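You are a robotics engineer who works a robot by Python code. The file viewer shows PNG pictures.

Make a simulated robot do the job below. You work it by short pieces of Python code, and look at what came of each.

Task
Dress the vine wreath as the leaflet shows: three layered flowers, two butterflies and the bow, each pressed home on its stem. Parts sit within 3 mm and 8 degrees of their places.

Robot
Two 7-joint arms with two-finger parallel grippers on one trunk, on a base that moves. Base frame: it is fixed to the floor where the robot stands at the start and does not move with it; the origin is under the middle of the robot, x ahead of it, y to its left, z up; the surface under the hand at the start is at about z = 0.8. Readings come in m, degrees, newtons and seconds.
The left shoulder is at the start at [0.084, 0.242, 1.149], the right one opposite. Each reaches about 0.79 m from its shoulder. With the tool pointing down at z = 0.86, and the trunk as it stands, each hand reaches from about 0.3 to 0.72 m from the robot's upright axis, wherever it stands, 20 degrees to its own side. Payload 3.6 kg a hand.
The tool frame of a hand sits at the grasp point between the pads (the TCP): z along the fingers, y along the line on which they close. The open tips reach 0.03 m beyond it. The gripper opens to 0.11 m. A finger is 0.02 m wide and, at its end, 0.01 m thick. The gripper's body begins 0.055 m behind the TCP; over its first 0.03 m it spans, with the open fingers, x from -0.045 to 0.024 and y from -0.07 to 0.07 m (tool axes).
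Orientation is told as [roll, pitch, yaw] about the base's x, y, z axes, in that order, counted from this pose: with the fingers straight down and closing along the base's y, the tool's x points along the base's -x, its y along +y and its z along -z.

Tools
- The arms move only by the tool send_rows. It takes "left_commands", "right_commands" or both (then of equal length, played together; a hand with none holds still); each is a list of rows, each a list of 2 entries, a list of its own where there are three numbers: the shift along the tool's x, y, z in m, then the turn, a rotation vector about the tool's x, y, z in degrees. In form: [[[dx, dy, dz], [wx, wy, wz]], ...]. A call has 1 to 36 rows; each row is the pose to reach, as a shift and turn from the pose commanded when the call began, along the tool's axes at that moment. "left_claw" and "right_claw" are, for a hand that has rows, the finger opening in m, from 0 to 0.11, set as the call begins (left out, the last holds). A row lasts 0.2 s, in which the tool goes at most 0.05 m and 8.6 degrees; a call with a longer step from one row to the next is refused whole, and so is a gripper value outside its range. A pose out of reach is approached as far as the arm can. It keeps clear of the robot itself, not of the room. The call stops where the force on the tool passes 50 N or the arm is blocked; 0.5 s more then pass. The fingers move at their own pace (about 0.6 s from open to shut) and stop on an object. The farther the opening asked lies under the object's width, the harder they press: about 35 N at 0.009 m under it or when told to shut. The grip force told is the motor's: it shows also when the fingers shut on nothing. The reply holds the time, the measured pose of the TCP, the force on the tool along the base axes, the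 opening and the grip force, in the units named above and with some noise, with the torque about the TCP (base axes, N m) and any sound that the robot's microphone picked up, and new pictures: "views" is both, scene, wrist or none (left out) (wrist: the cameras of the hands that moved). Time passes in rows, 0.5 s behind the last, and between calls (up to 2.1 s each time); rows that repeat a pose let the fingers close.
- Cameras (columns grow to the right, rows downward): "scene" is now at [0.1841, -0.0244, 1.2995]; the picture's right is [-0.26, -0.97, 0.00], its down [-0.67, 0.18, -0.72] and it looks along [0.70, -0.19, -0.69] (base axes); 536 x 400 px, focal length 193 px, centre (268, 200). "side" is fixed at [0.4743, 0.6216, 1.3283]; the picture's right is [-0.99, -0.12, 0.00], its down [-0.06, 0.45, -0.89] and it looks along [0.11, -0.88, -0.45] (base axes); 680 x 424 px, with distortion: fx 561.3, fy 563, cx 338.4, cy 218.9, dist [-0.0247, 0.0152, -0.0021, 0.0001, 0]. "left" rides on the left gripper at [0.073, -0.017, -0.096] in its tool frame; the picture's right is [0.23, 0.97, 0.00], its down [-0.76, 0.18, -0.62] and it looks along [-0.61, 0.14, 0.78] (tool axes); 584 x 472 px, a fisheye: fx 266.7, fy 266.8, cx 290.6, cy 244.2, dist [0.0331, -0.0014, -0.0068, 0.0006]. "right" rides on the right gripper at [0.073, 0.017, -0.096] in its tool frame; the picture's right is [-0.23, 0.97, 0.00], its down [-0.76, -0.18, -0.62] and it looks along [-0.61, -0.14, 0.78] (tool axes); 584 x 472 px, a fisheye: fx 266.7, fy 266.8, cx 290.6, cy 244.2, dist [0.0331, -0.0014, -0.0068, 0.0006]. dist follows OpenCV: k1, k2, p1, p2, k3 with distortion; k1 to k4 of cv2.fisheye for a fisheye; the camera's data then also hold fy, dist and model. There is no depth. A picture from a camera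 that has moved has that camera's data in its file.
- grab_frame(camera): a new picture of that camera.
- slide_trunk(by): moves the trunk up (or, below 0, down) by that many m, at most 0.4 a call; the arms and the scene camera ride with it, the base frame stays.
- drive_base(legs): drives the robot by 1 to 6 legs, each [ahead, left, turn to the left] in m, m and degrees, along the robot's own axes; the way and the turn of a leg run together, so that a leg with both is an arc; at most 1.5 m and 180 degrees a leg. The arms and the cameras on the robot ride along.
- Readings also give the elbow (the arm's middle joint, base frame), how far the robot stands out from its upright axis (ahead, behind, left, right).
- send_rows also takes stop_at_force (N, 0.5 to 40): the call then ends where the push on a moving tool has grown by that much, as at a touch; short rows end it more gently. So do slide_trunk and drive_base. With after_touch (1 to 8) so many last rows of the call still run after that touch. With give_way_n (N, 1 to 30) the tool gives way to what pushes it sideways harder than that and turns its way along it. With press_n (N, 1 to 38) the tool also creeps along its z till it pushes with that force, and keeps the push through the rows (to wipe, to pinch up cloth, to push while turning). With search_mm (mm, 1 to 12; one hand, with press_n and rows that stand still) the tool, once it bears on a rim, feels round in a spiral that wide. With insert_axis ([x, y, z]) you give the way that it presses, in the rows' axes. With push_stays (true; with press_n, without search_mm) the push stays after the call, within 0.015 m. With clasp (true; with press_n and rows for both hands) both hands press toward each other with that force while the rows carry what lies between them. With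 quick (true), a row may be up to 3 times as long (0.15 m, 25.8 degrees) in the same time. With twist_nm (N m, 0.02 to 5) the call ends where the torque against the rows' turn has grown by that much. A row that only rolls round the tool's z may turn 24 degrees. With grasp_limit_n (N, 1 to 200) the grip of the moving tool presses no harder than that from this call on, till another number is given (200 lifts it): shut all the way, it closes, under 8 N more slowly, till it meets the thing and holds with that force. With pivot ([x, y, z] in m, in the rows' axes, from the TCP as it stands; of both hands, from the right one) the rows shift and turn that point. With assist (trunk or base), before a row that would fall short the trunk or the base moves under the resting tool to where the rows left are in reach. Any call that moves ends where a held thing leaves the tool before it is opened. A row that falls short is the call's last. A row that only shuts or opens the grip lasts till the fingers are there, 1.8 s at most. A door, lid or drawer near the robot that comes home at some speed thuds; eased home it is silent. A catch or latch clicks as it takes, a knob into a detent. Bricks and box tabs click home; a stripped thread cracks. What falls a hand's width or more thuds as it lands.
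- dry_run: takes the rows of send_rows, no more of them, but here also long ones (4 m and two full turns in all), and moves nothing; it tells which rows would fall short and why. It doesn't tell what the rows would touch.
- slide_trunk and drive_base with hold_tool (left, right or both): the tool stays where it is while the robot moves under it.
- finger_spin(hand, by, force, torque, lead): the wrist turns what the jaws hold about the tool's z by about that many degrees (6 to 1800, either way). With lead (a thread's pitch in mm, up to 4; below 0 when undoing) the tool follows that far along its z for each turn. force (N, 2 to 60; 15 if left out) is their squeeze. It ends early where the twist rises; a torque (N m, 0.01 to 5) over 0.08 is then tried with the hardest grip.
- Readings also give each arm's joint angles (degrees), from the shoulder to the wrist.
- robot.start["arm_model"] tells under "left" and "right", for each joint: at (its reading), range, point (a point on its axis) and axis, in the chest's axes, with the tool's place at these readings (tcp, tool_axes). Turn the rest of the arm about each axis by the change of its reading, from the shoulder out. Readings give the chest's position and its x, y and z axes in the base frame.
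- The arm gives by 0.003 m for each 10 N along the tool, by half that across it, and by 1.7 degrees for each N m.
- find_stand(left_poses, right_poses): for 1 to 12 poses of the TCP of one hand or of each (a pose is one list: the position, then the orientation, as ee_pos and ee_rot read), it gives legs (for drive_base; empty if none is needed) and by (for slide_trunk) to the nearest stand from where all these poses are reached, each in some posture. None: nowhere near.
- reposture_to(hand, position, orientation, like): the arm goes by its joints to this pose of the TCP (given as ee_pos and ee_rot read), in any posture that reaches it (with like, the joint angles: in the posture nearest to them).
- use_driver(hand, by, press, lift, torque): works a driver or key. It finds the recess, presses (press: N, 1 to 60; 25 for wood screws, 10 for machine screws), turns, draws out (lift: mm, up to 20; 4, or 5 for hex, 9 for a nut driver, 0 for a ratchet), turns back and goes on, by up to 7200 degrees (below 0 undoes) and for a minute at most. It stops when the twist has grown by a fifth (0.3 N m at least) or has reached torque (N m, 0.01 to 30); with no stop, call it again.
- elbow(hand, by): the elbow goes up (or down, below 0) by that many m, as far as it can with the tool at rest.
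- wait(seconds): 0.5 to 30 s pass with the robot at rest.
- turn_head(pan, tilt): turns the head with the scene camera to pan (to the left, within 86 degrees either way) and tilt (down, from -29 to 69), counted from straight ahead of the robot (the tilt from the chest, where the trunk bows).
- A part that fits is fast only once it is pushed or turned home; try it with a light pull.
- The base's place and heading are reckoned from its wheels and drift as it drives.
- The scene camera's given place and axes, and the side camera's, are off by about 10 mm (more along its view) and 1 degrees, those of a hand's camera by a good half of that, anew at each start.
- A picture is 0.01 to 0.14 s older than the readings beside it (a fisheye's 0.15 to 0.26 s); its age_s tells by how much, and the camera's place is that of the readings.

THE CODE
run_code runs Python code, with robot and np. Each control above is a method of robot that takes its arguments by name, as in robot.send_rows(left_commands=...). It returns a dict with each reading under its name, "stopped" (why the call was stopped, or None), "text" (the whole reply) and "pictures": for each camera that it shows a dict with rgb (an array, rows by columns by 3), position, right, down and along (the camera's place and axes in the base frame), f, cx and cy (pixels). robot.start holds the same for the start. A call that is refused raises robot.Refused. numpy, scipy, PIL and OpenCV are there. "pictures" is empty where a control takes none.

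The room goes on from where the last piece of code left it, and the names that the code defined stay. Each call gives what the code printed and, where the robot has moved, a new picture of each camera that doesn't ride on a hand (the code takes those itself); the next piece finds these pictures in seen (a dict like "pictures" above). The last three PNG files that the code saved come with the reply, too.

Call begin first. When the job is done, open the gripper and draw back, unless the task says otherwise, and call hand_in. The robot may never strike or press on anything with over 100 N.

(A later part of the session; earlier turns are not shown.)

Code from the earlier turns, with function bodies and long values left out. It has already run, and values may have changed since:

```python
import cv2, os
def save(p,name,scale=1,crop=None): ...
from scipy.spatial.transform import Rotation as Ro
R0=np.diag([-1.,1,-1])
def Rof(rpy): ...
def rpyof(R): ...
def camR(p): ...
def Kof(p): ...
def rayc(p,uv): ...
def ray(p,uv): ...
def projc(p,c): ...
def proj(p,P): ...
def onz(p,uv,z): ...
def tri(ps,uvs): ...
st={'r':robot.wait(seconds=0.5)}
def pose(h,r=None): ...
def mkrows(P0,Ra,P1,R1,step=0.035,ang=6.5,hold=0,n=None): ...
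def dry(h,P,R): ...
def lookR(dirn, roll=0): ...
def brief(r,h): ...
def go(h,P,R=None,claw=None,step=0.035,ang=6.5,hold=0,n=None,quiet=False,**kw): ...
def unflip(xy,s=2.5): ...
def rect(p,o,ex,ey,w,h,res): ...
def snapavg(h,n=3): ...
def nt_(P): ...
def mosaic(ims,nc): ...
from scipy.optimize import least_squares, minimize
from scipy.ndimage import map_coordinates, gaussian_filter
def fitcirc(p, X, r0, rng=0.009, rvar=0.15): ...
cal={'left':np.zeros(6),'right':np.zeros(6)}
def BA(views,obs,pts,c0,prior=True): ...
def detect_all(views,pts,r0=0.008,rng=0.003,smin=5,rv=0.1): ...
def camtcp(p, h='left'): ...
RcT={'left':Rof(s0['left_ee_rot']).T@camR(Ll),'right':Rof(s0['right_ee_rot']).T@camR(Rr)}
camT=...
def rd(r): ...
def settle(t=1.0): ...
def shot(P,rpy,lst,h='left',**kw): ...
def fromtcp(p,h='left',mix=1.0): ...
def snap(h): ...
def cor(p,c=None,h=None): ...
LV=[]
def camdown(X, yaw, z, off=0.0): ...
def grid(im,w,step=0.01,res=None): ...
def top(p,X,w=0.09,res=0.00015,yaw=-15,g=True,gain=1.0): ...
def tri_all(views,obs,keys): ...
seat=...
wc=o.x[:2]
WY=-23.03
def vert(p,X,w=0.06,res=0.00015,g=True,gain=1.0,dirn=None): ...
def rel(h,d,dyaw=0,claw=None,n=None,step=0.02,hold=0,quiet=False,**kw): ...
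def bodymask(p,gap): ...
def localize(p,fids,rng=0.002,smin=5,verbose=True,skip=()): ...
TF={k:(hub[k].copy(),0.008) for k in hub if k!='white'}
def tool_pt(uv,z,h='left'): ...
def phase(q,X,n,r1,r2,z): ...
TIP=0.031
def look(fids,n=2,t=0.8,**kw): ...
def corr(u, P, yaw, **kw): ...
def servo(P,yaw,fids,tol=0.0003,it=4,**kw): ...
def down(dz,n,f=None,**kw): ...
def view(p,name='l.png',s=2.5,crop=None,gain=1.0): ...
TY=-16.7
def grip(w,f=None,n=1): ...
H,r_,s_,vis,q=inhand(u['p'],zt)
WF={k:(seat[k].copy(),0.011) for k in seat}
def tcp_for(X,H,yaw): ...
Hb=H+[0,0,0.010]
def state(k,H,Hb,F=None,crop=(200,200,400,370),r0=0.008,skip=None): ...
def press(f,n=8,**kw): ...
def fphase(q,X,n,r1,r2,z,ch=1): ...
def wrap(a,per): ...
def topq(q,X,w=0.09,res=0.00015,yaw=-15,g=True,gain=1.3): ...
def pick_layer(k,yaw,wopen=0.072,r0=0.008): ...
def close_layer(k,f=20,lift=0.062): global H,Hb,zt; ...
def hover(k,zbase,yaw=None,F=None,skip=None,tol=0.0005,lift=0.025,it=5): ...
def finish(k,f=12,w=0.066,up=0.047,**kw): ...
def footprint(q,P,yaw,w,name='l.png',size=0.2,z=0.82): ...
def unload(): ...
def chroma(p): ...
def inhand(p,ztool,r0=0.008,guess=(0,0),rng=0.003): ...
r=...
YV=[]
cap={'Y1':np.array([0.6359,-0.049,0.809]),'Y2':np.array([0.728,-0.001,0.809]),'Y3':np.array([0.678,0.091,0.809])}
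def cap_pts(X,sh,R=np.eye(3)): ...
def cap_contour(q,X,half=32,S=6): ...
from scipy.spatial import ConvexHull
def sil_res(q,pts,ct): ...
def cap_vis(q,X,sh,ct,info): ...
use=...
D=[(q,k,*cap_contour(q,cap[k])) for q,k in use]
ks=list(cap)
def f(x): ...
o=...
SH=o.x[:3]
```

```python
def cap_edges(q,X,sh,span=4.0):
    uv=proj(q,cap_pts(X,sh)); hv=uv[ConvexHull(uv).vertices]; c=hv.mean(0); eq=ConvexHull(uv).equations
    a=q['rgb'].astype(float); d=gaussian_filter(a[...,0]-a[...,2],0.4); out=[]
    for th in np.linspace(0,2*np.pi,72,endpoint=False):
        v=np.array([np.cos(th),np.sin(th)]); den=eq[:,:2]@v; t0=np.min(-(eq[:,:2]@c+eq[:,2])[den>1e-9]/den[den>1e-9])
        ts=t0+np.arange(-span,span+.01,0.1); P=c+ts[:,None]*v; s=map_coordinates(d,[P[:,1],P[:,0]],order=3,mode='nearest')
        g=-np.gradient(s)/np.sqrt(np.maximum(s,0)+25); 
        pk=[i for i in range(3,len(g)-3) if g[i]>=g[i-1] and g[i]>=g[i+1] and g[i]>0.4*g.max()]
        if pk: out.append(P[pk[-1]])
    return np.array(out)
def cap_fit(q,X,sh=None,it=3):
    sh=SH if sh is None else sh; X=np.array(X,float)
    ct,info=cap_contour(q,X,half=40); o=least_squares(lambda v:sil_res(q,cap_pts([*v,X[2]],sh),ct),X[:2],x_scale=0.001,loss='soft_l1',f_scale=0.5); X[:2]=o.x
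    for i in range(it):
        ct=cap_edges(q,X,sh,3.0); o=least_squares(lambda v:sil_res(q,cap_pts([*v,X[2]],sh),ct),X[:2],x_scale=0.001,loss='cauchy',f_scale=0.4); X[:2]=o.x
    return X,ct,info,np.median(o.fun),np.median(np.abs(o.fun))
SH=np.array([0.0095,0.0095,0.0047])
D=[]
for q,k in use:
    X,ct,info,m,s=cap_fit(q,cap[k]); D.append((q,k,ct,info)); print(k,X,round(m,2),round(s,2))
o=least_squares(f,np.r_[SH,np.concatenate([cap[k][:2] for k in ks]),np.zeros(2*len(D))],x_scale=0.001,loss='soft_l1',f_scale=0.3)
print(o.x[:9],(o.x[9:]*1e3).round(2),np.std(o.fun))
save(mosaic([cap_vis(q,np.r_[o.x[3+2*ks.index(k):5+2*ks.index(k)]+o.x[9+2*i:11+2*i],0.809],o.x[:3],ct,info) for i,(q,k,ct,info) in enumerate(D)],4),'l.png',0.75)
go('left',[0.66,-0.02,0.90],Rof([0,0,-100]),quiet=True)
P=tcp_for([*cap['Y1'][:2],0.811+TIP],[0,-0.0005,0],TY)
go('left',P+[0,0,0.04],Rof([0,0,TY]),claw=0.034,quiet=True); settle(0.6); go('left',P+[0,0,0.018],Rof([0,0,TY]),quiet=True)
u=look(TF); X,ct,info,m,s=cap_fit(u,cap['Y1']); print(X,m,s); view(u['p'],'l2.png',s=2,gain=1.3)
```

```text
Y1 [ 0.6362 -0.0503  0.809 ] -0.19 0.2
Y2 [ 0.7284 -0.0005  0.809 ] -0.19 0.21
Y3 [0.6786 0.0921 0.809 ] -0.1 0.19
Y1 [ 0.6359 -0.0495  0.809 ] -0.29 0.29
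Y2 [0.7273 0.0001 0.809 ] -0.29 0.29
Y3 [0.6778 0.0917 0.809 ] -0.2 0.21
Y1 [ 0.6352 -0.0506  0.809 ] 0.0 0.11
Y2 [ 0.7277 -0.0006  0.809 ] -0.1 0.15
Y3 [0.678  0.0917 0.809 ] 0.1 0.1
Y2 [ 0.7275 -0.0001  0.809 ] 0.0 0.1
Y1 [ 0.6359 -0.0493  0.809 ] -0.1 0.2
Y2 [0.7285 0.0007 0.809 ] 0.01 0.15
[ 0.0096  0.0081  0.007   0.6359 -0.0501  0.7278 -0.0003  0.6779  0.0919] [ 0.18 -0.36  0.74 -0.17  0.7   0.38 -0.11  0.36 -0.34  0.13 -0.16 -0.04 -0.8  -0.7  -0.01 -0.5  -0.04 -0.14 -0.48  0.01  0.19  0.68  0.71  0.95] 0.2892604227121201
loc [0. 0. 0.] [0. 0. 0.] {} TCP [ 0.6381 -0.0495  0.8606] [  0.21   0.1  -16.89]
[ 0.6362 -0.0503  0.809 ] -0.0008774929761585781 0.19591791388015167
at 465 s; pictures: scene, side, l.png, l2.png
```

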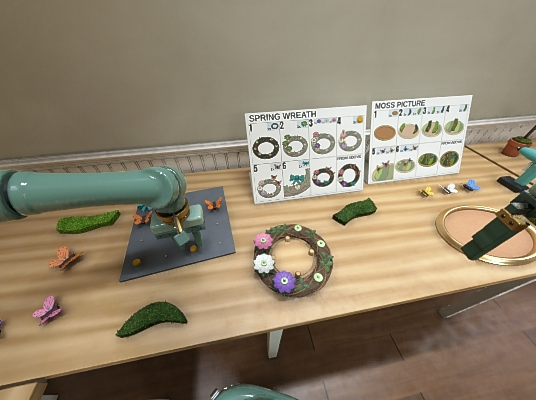

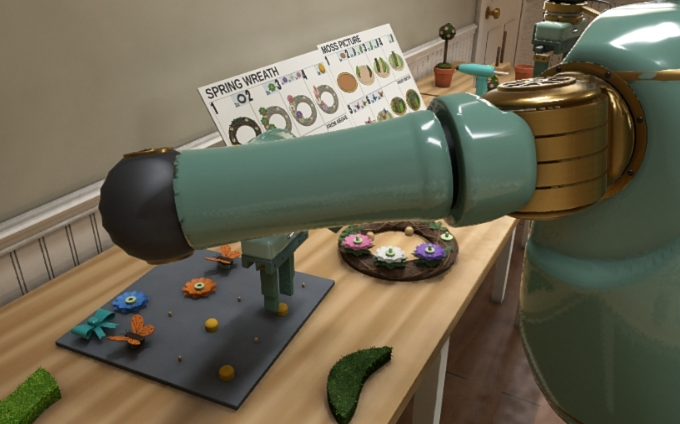

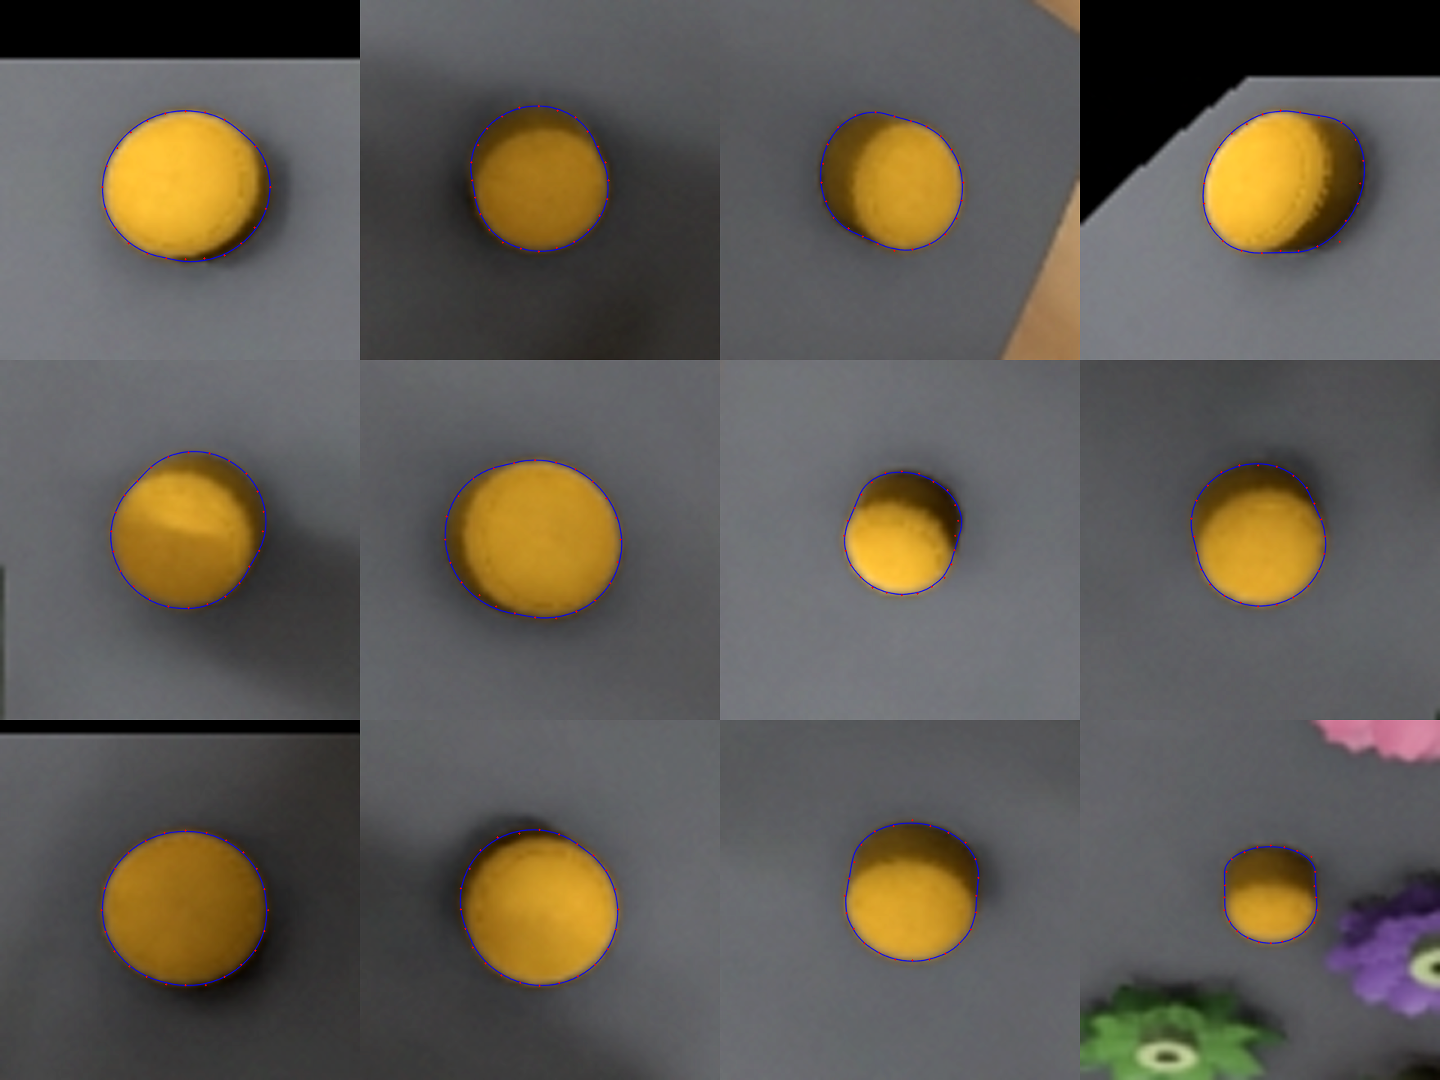

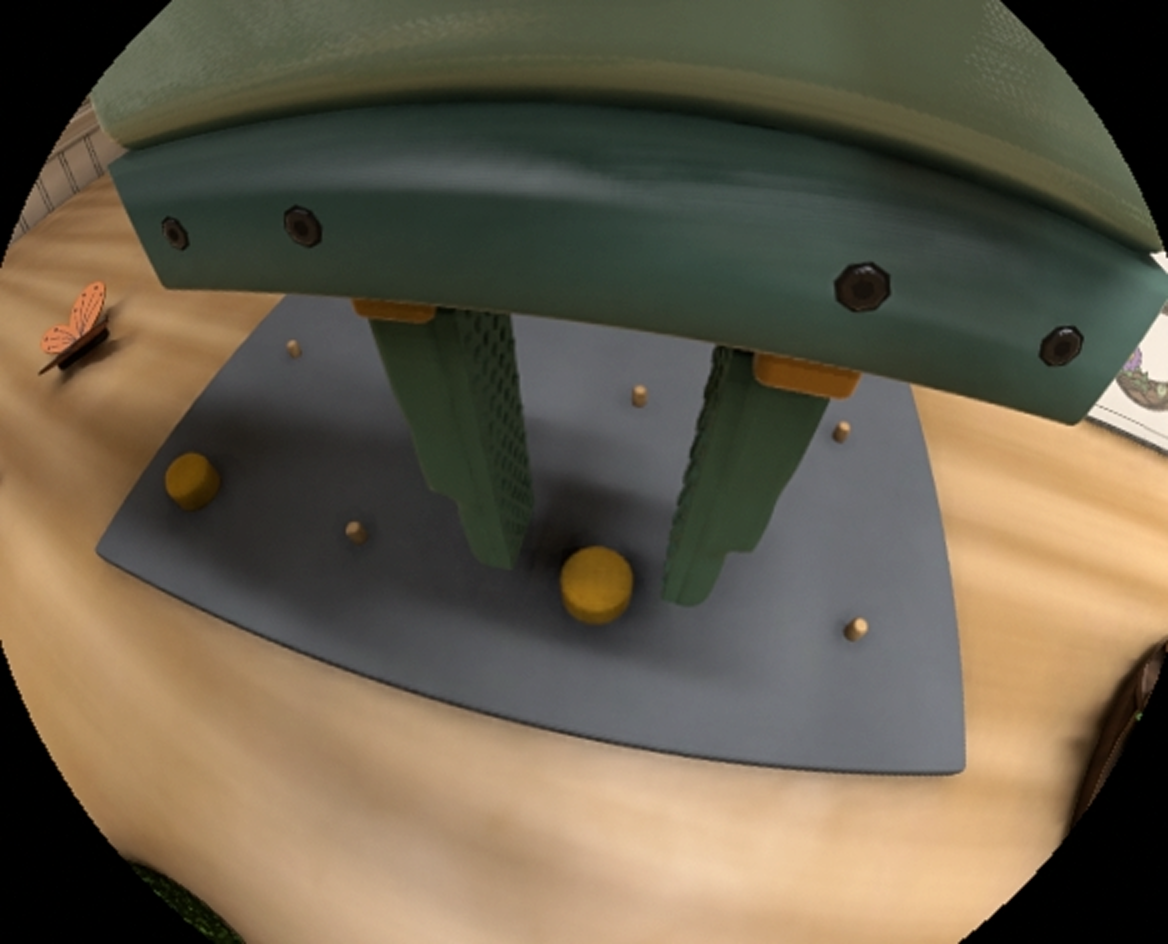

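```python
SH=np.array([0.0096,0.0085,0.0062]); cap['Y2'][:2]=[0.7278,-0.0003]; cap['Y3'][:2]=[0.6779,0.0919]
def toolcam(p):
    Rc=RcT['left']@Ro.from_rotvec(cal['left'][3:]).as_matrix(); o=camT['left']+RcT['left']@cal['left'][:3]
    q=dict(p); q['position']=R0@o; q['right'],q['down'],q['along']=(R0@Rc).T; return q
def cap_inhand(p,zb,name=None):
    q=toolcam(p); X,ct,info,m,s=cap_fit(q,R0@np.array([0,-0.0005,zb]))
    if name: save(cap_vis(q,X,SH,ct,info)[::-1,::-1].copy(),name,1.4)
    return R0@X,round(m,2),round(s,2)
def grab_cap(k,yaw):
    global H,Hb
    u=look(TF); X=cap_fit(u,cap[k])[0]; P=tcp_for([*X[:2],0.8408],[0,-0.0005,0],yaw)
    corr(u,P,yaw,stop_at_force=4); u=look(TF); print(st['r']['left_mean force'],cap_inhand(u['p'],u['T'][2]-0.809))
    grip(0.0,6); grip(0.0,35); u=look(TF); zb=u['T'][2]-0.809; print('before lift',cap_inhand(u['p'],zb))
    down(-0.012,8); u=look(TF); o=cap_inhand(u['p'],zb,'l2.png'); print('in hand',o); Hb=o[0]; H=Hb
    down(-0.055,4); u=look(TF); print(cap_inhand(u['p'],zb)); view(u['p'],s=2,gain=1.3); return u
u=grab_cap('Y1',TY)
```

```text
loc [0. 0. 0.] [0. 0. 0.] {} TCP [ 0.6382 -0.0494  0.8606] [  0.21   0.1  -16.89]
loc [0. 0. 0.] [0. 0. 0.] {} TCP [ 0.6354 -0.051   0.8414] [ -0.41  -0.09 -16.34]
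[-0.07, 0.06, -0.04] (array([0.0003, 0.0007, 0.0324]), np.float64(-0.05), np.float64(0.19))
left pos [0.6349, -0.0502, 0.8407] rot [-0.3, 0.1, -16.4] F [-0.23, 0.31, 0.0] w 0.0187 gf 8.8 | left joints allow a turn about the tool's z of: [280.0, -60.0]
left pos [0.6349, -0.0503, 0.8403] rot [-0.2, 0.1, -16.4] F [-0.17, 0.65, 0.4] w 0.018 gf 32.1 | left joints allow a turn about the tool's z of: [280.0, -60.0]
loc [0. 0. 0.] [0. 0. 0.] {} TCP [ 0.6365 -0.0509  0.8411] [ -0.17   0.1  -16.4 ]
before lift (array([-0.    , -0.0003,  0.0321]), np.float64(-0.16), np.float64(0.31))
left pos [0.6365, -0.0497, 0.8528] rot [-0.3, 0.1, -16.4] F [-0.8, 1.1, 0.4] w 0.018 gf 31.7 | left joints allow a turn about the tool's z of: [280.0, -60.0]
loc [0. 0. 0.] [0. 0. 0.] {} TCP [ 0.6367 -0.0498  0.8532] [ -0.31   0.1  -16.41]
in hand (array([ 0.    , -0.0004,  0.0321]), np.float64(-0.01), np.float64(0.2))
left pos [0.6351, -0.0504, 0.907] rot [-0.3, 0.1, -16.4] F [-0.5, -0.9, 0.8] w 0.018 gf 31.5 | left joints allow a turn about the tool's z of: [290.0, -60.0]
loc [0. 0. 0.] [0. 0. 0.] {} TCP [ 0.6363 -0.0506  0.9075] [ -0.27   0.09 -16.42]
(array([ 0.0001, -0.0002,  0.0321]), np.float64(-0.36), np.float64(0.5))
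at 477 s; pictures: scene, side, l2.png, l.png
```

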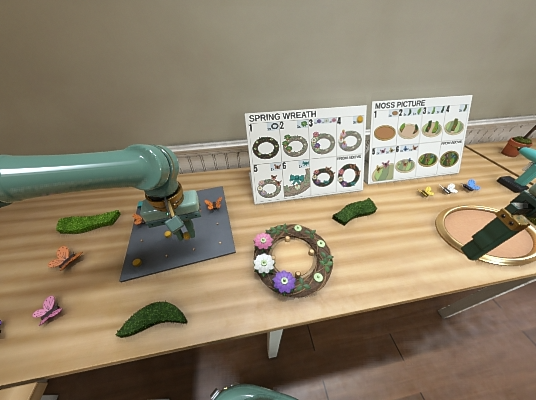

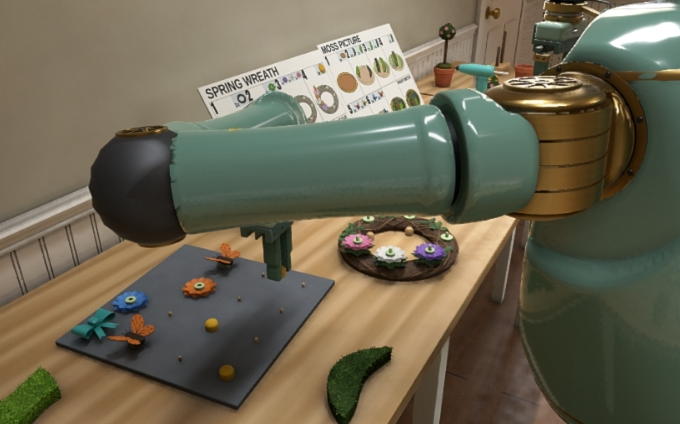

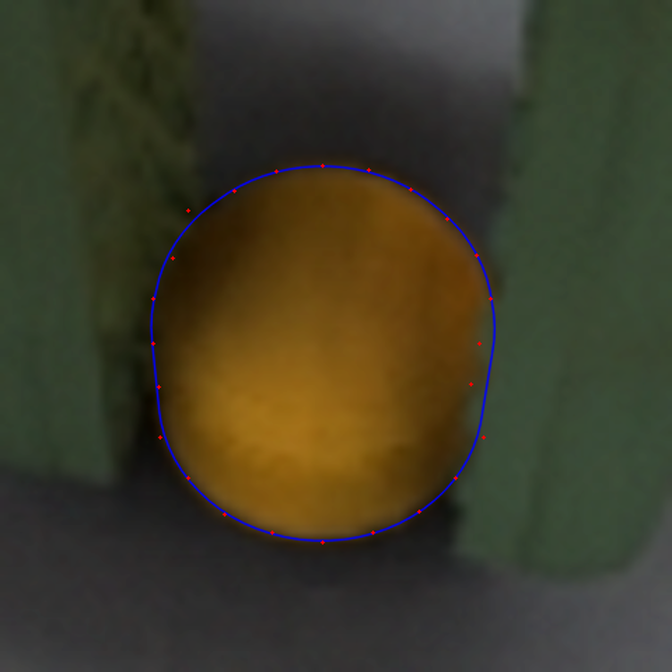

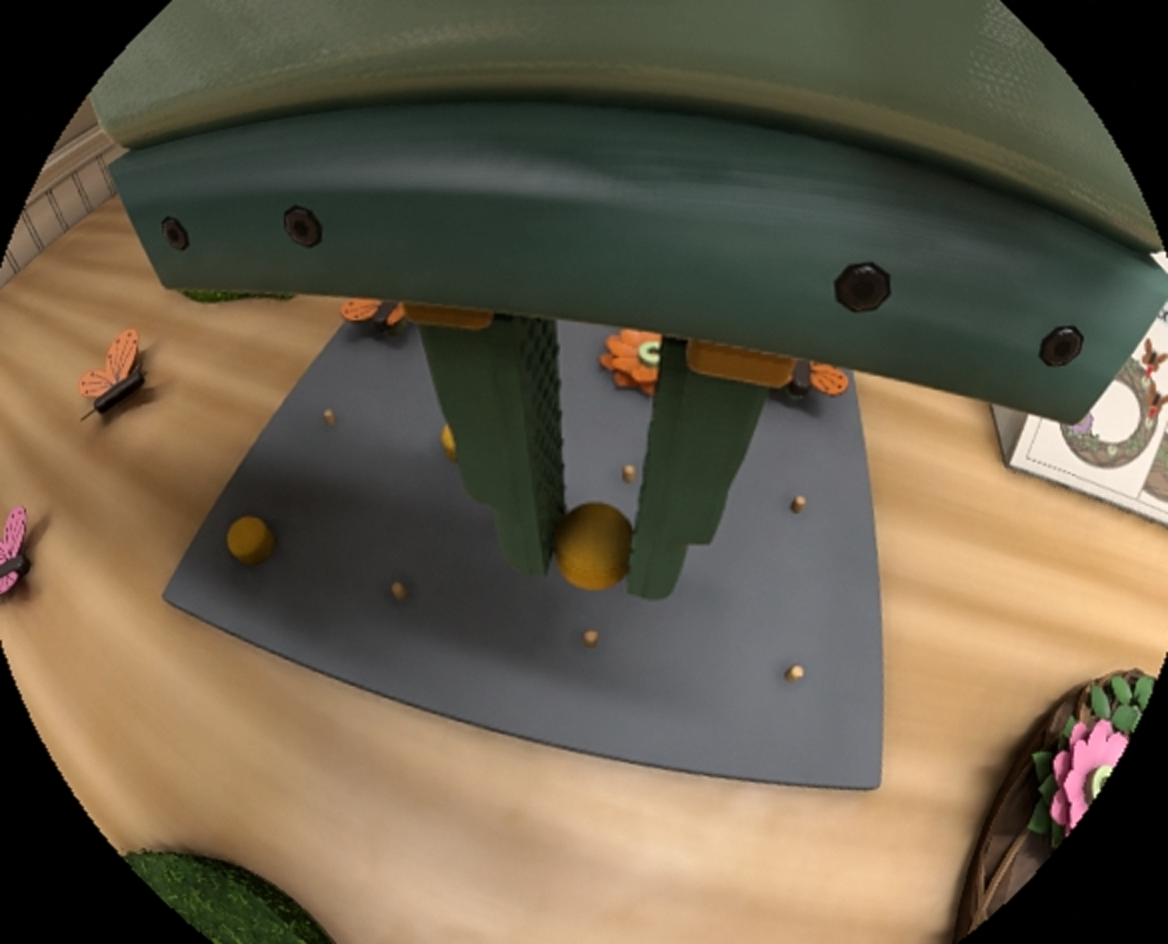

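```python
SV=[]
for yaw,off in((WY,0.075),(-110,0.06)):
    go('left',camdown(wc,yaw,0.94,off),Rof([0,0,yaw]),step=0.025,ang=5,quiet=True); u=look(WF); SV.append(u)
    for k in('pink','purple','white'):
        Y,r_,s_,vis=fitcirc(u,[*seat[k][:2],0.8453],0.008,0.0015,0.05); print(k,((Y-seat[k])*1e3).round(2),round(r_*1e3,2),round(s_,1))
view(SV[0]['p'],'l2.png',s=2)
u=hover('purple',0.859,tol=0.0005); print(cap_inhand(u['p'],Hb[2]))
```

```text
loc [0.49 0.31 0.27] [ 0.01 -0.03  0.06] {'bow': [-0.1, 0.0], 'b2': [-0.1, -0.1], 'b1': [0.3, 0.2]} TCP [ 0.4606 -0.2592  0.9415] [ -0.    -0.05 -22.99]
pink [ 3.58 -1.93 18.  ] 5.53 4.1
purple [-0.41  0.6  18.  ] 7.86 15.4
white [-0.22 -0.47 18.  ] 7.55 4.1
loc [0.13 0.01 0.39] [-0.02 -0.01 -0.02] {'bow': [0.0, -0.1], 'b2': [-0.1, 0.1], 'b1': [0.1, 0.0]} TCP [ 0.4783 -0.2802  0.9401] [   0.1     0.17 -110.12]
pink [-0.97 -0.01 18.  ] 7.83 8.1
purple [-0.42  0.18 18.  ] 7.89 17.3
white [-0.02 -0.8  18.  ] 7.41 5.6
 servo 2 [-2.24  0.39 -3.09] [ 0.08  0.27 -0.  ]
 servo 2 [0.26 0.49 0.62] [-0.05 -0.21 -0.  ]
 servo 2 [ 0.09  0.   -0.72] [ 0.04 -0.22 -0.  ]
(array([-0.    , -0.0003,  0.0321]), np.float64(-0.16), np.float64(0.52))
at 494 s; pictures: scene, side, l2.png, l3.png, l.png
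```

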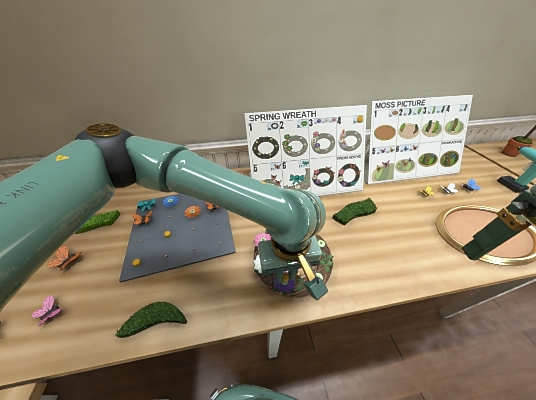

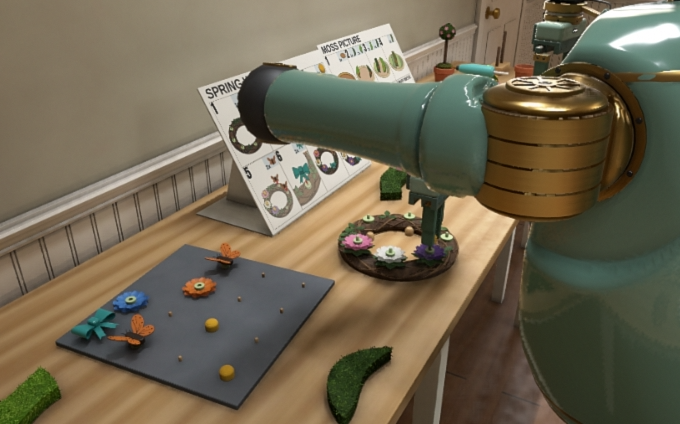

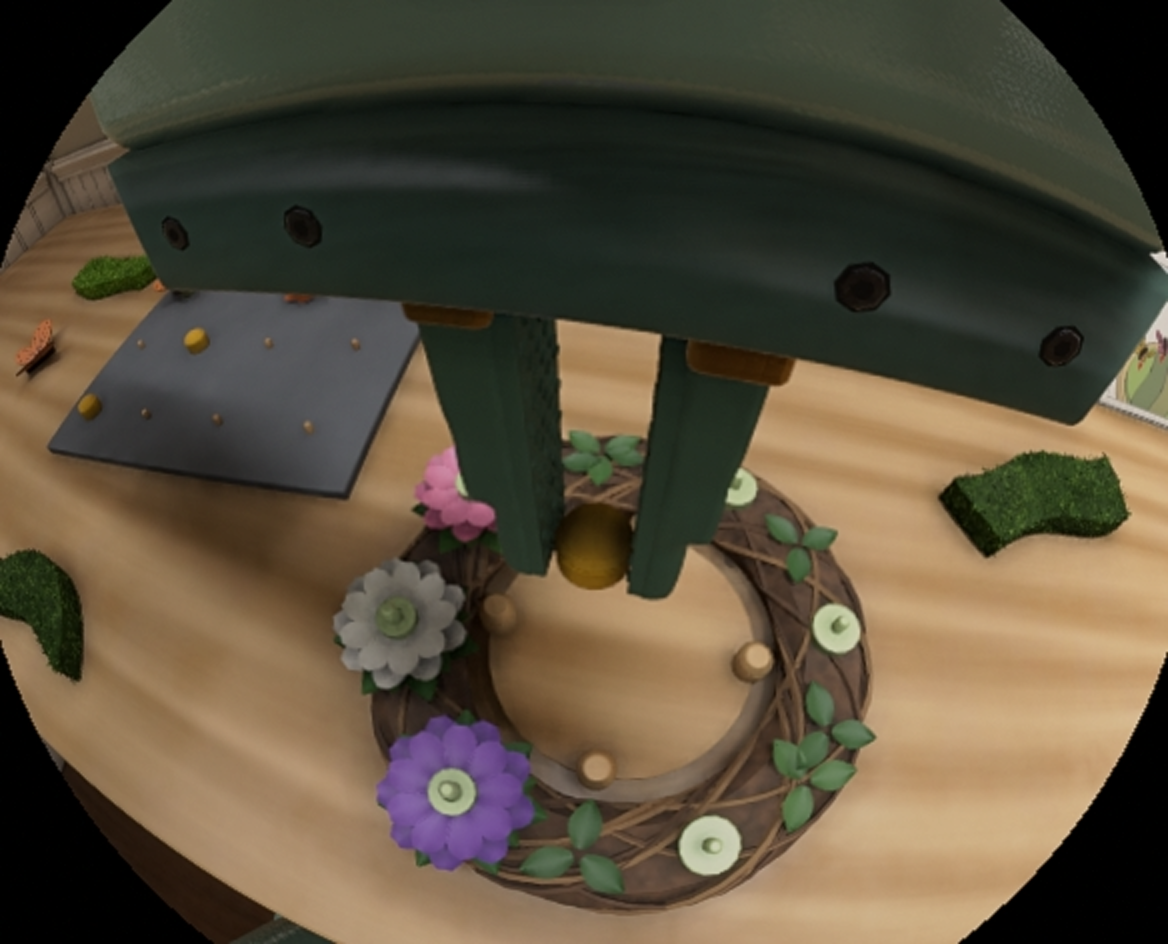

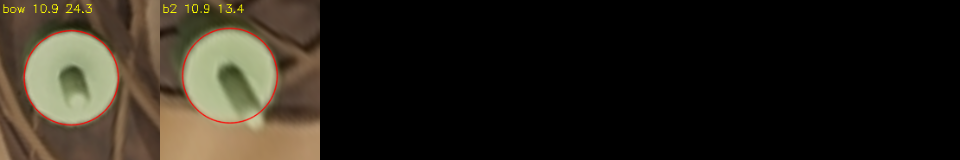

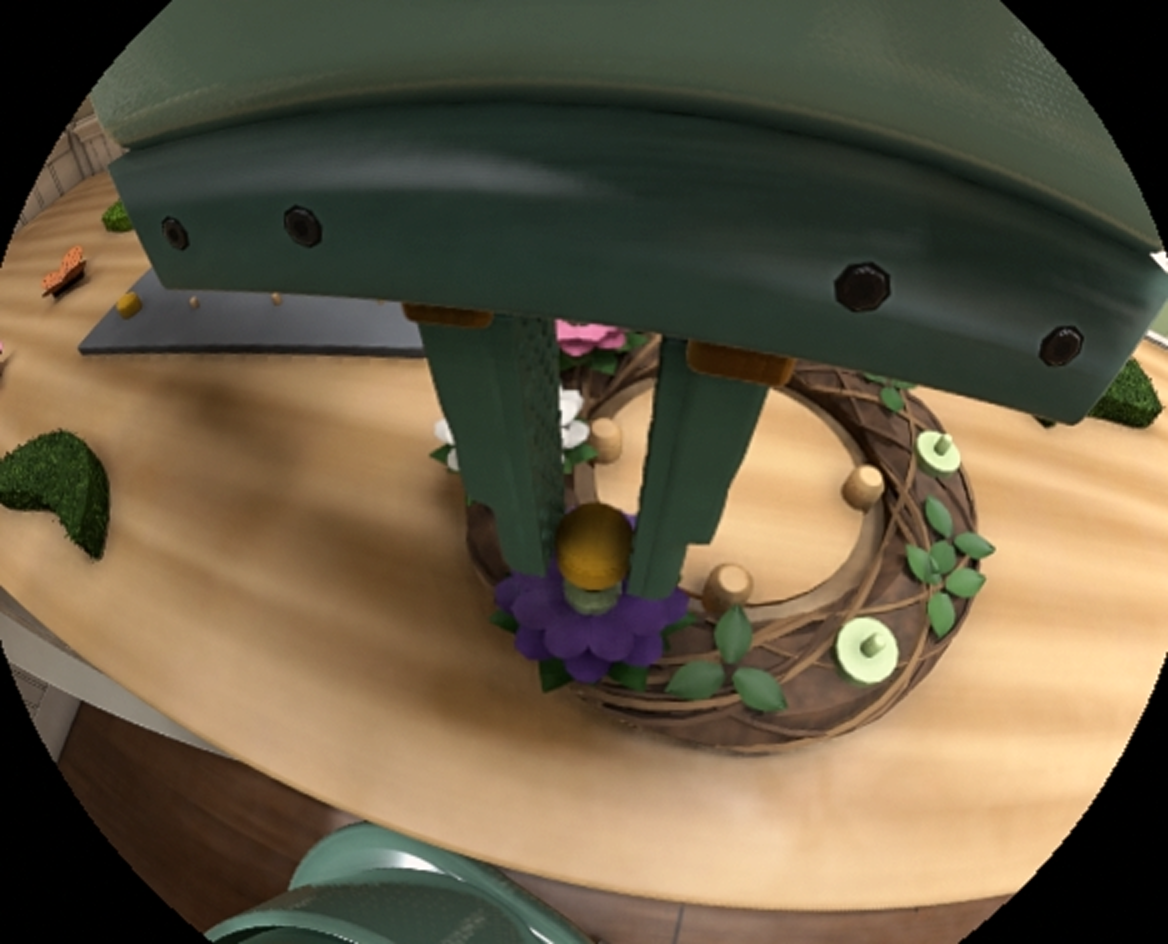

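```python
def cstate(k,crop=(230,210,370,350)):
    u=look(WF,skip=(k,)); X=u['T']+u['Rt']@Hb
    try: c=cap_inhand(u['p'],Hb[2])
    except Exception as e: c=e
    print('cap base - seat (mm)',((X-seat[k])*1e3).round(2),'inhand',c,'F',st['r']['left_mean force'],'M',st['r']['left_moment'],'w',st['r']['left_grip_width'])
    view(u['p'],s=5,crop=crop,gain=1.6); return u
r=down(0.017,20,f=3.0); u=cstate('purple')
```

```text
left pos [0.412, -0.2069, 0.8758] rot [0.0, -0.2, -23.1] F [1.5, 2.0, 3.2] w 0.018 gf 32.2 STOPPED: stopped in row 19 (left hand): the force on the tool changed by as much as was asked; the commanded pose now lies on the row's line, as far along as the tool got | left joints allow a turn about the tool's z of: [340.0, -30.0] ; heard: snap ; stopped in row 19 (left hand): the force on the tool changed by as much as was asked; the commanded pose now lies on the row's line, as far along as the tool got
loc [2.06 0.83 0.46] [-0.02 -0.07 -0.01] {'bow': [0.3, 0.0], 'b2': [-0.3, 0.1]} TCP [ 0.4149 -0.2059  0.8766] [ -0.02  -0.27 -23.03]
cap base - seat (mm) [ 0.11 -0.47 17.19] inhand (array([ 0.0001, -0.0004,  0.0321]), np.float64(-0.16), np.float64(0.31)) F [1.14, 0.69, 2.44] M [-0.02, -0.02, -0.03] w 0.018
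at 499 s; pictures: scene, side, l.png
```

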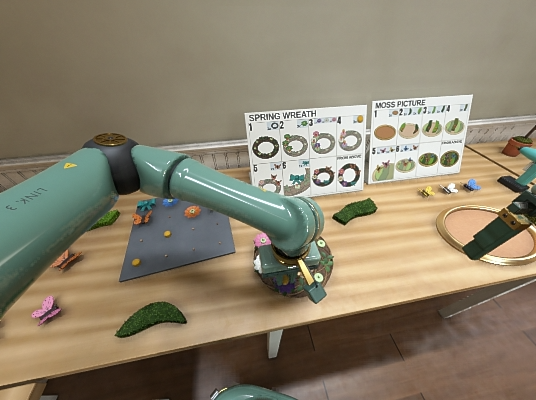

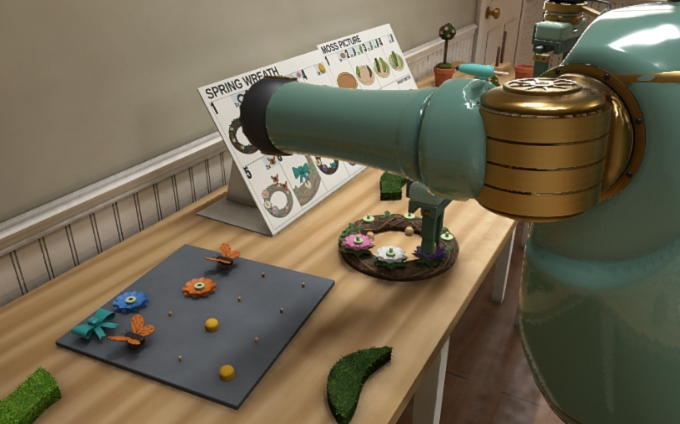

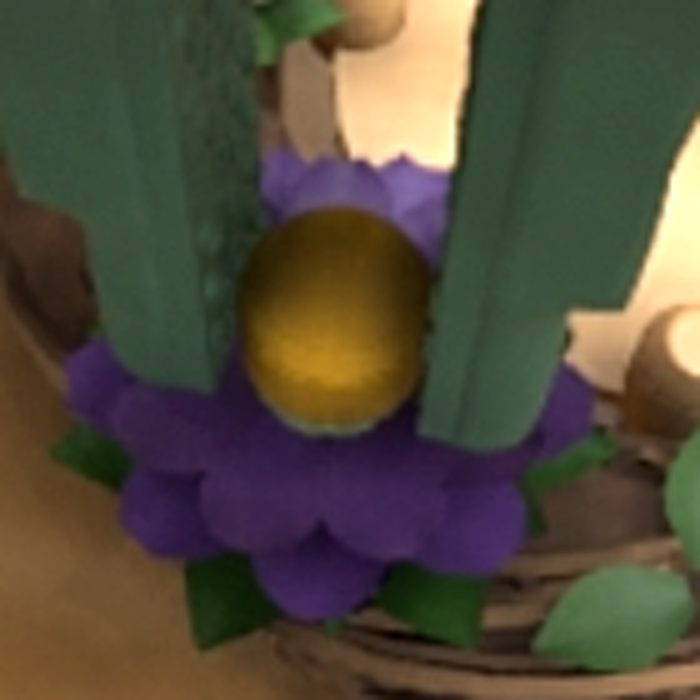

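```python
r=press(10,8); u=cstate('purple'); unload(); u0=cstate('purple')
r=down(-0.0025,6,f=3.0); u1=cstate('purple')
a,b=[np.clip(q['p']['rgb'][::-1,::-1][230:350,230:370]*1.7,0,255).astype(np.uint8) for q in(u0,u1)]
save(mosaic([a,b,np.clip(np.abs(a.astype(int)-b)*4,0,255).astype(np.uint8)],3),'l.png',3.5)
```

```text
left pos [0.412, -0.2069, 0.8758] rot [0.0, -0.2, -23.1] F [1.07, 2.03, 8.86] w 0.018 gf 31.7 | left joints allow a turn about the tool's z of: [340.0, -30.0]
loc [2.08 0.81 0.41] [-0.02 -0.07 -0.  ] {'bow': [0.3, 0.0], 'b2': [-0.3, 0.1]} TCP [ 0.4149 -0.206   0.8765] [ -0.02  -0.26 -23.05]
cap base - seat (mm) [ 0.1  -0.51 17.13] inhand (array([ 0.0001, -0.0003,  0.0321]), np.float64(-0.11), np.float64(0.34)) F [1.1, 2.27, 9.37] M [0.03, -0.01, 0.0] w 0.018
after unload [-0.88, -0.83, 3.26]
after unload [-0.03, 1.15, 1.4]
loc [1.97 0.88 0.55] [-0.02 -0.08 -0.02] {'bow': [0.3, 0.0], 'b2': [-0.4, 0.1]} TCP [ 0.4149 -0.206   0.8767] [  0.03  -0.14 -23.  ]
cap base - seat (mm) [ 0.06 -0.51 17.29] inhand (array([ 0.0003, -0.0004,  0.0321]), np.float64(-0.07), np.float64(0.37)) F [-0.43, 1.31, 1.27] M [-0.02, 0.07, 0.01] w 0.018
left pos [0.4122, -0.2061, 0.877] rot [0.1, 0.1, -23.0] F [-0.1, 0.4, -1.9] w 0.018 gf 31.8 | left joints allow a turn about the tool's z of: [340.0, -30.0]
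loc [1.66 1.15 0.66] [-0.03 -0.09 -0.03] {'bow': [0.5, 0.0], 'b2': [-0.6, 0.2]} TCP [ 0.4148 -0.2054  0.8782] [  0.07  -0.03 -23.01]
cap base - seat (mm) [-0.13  0.13 18.88] inhand (array([ 0.0001, -0.0003,  0.0321]), np.float64(-0.19), np.float64(0.3)) F [-0.06, 0.24, -1.32] M [0.0, 0.04, 0.03] w 0.018
at 507 s; pictures: scene, side, l.png
```

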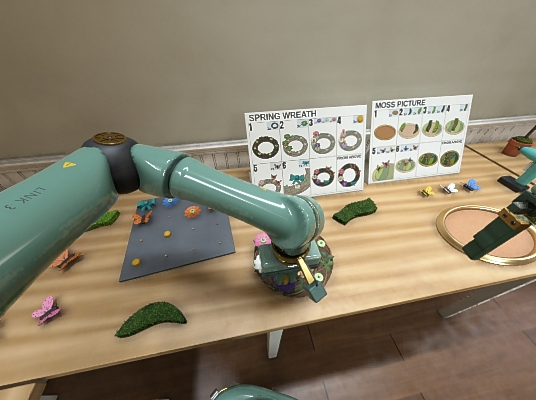

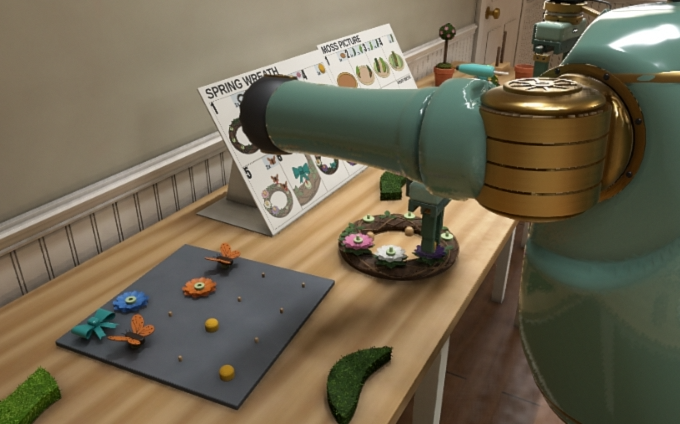

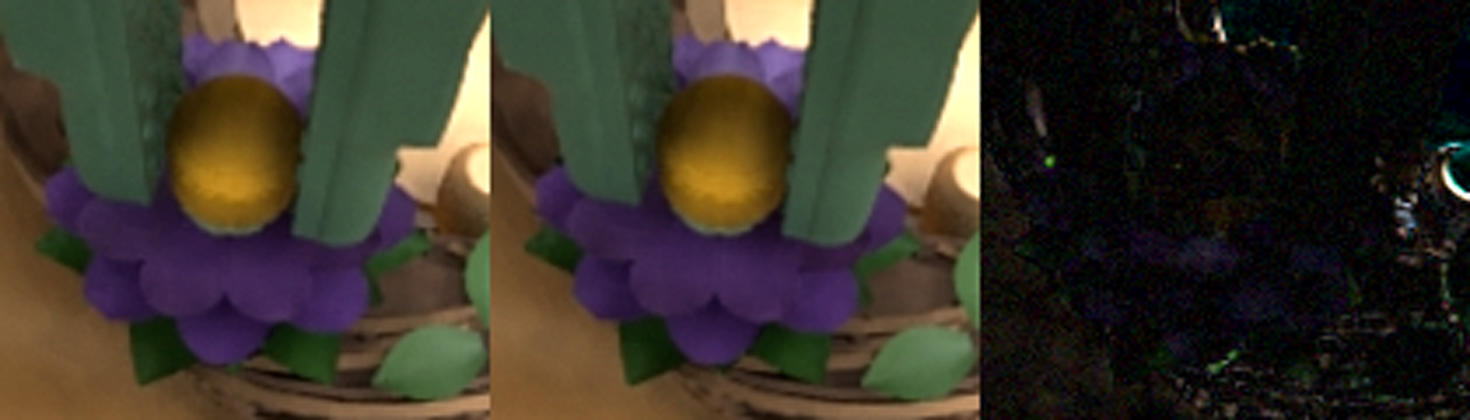

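```python
r=down(0.004,8,f=3.0); r=press(5,5); settle(0.5); unload(); grip(0.034,n=2); down(-0.04,4)
def fetch_cap(k,yaw=None):
    yaw=TY if yaw is None else yaw
    P0,_=pose('left'); go('left',[P0[0],P0[1],0.92],quiet=True)
    P=tcp_for([*cap[k][:2],0.8408],[0,-0.0005,0],yaw)
    go('left',[P[0],P[1],0.92],Rof([0,0,yaw]),claw=0.034,quiet=True); settle(0.6); go('left',P+[0,0,0.019],Rof([0,0,yaw]),quiet=True)
    return grab_cap(k,yaw)
u=look(WF); view(u['p'],'l4.png',s=2)
u=fetch_cap('Y2')
u=hover('white',0.859,tol=0.0005); print(cap_inhand(u['p'],Hb[2])); os.remove('l3.png')
```

```text
left pos [0.4118, -0.2057, 0.8775] rot [0.1, 0.1, -23.0] F [0.5, 1.1, 1.8] w 0.018 gf 31.5 STOPPED: stopped in row 8 (left hand): the force on the tool changed by as much as was asked; the commanded pose now lies on the row's line, as far along as the tool got | left joints allow a turn about the tool's z of: [340.0, -30.0] ; stopped in row 8 (left hand): the force on the tool changed by as much as was asked; the commanded pose now lies on the row's line, as far along as the tool got
left pos [0.4118, -0.2057, 0.8775] rot [0.1, 0.0, -23.0] F [1.18, 0.71, 4.33] w 0.018 gf 32.0 | left joints allow a turn about the tool's z of: [340.0, -30.0]
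after unload [-0.3, 1.27, 1.62]
left pos [0.4143, -0.2071, 0.8764] rot [0.1, 0.1, -23.0] F [-0.23, 0.3, 0.16] w 0.034 gf 0.0 | left joints allow a turn about the tool's z of: [340.0, -30.0]
left pos [0.4135, -0.2069, 0.9155] rot [0.1, 0.1, -23.0] F [-0.8, 0.4, 0.1] w 0.034 gf 0.1 | left joints allow a turn about the tool's z of: [350.0, -80.0]
loc [1.04 0.61 0.18] [ 0.   -0.05 -0.02] {'bow': [0.3, 0.1], 'b2': [-0.3, 0.0]} TCP [ 0.4152 -0.2063  0.9159] [  0.08  -0.   -22.98]
loc [0.53 0.52 0.05] [ 0.01 -0.02  0.02] {'orange': [0.1, 0.0]} TCP [ 0.7286 -0.0005  0.8608] [ -0.02   0.04 -16.46]
loc [0. 0. 0.] [0. 0. 0.] {} TCP [ 0.7266 -0.0002  0.8403] [  0.     0.11 -16.5 ]
[0.03, -0.11, -0.28] (array([-0.001 , -0.0008,  0.0313]), np.float64(-0.1), np.float64(0.19))
left pos [0.7271, 0.0005, 0.8405] rot [0.0, 0.2, -16.8] F [-0.18, 0.12, 0.17] w 0.0187 gf 7.3 | left joints allow a turn about the tool's z of: [260.0, -80.0]
left pos [0.7274, 0.0005, 0.8393] rot [0.0, 0.2, -16.8] F [0.28, -0.04, -0.24] w 0.0178 gf 35.3 | left joints allow a turn about the tool's z of: [260.0, -80.0]
loc [0.76 0.13 0.62] [-0.01 -0.03  0.02] {'orange': [0.0, 0.1]} TCP [0.728  0.0003 0.8407] [ -0.04   0.18 -16.77]
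before lift (array([-0.0013, -0.0003,  0.0317]), np.float64(-0.09), np.float64(0.3))
left pos [0.7262, -0.0002, 0.8528] rot [0.0, 0.2, -16.8] F [0.6, -0.8, -0.6] w 0.0178 gf 35.1 | left joints allow a turn about the tool's z of: [260.0, -80.0]
loc [ 0.37 -0.    0.34] [-0.01 -0.02  0.01] {'orange': [0.0, 0.0]} TCP [0.7275 0.0006 0.8531] [  0.02   0.19 -16.76]
in hand (array([-0.0012, -0.0003,  0.0317]), np.float64(-0.09), np.float64(0.29))
left pos [0.727, 0.0003, 0.907] rot [0.0, 0.1, -16.8] F [1.4, 0.1, -0.1] w 0.0178 gf 34.8 | left joints allow a turn about the tool's z of: [270.0, -80.0]
loc [ 0.21 -0.23  0.27] [-0.02 -0.02 -0.  ] {'orange': [-0.0, 0.0]} TCP [0.728  0.0008 0.9074] [  0.05   0.18 -16.77]
(array([-0.0011, -0.0003,  0.0317]), np.float64(-0.29), np.float64(0.31))
 servo 3 [-0.82 -0.41 -1.4 ] [ 0.41 -0.29 -0.21]
 servo 3 [ 0.01 -0.06  0.04] [-0.13 -0.15 -0.21]
(array([-0.0012, -0.0003,  0.0317]), np.float64(-0.19), np.float64(0.28))
at 538 s; pictures: scene, side, l4.png, l2.png, l.png
```

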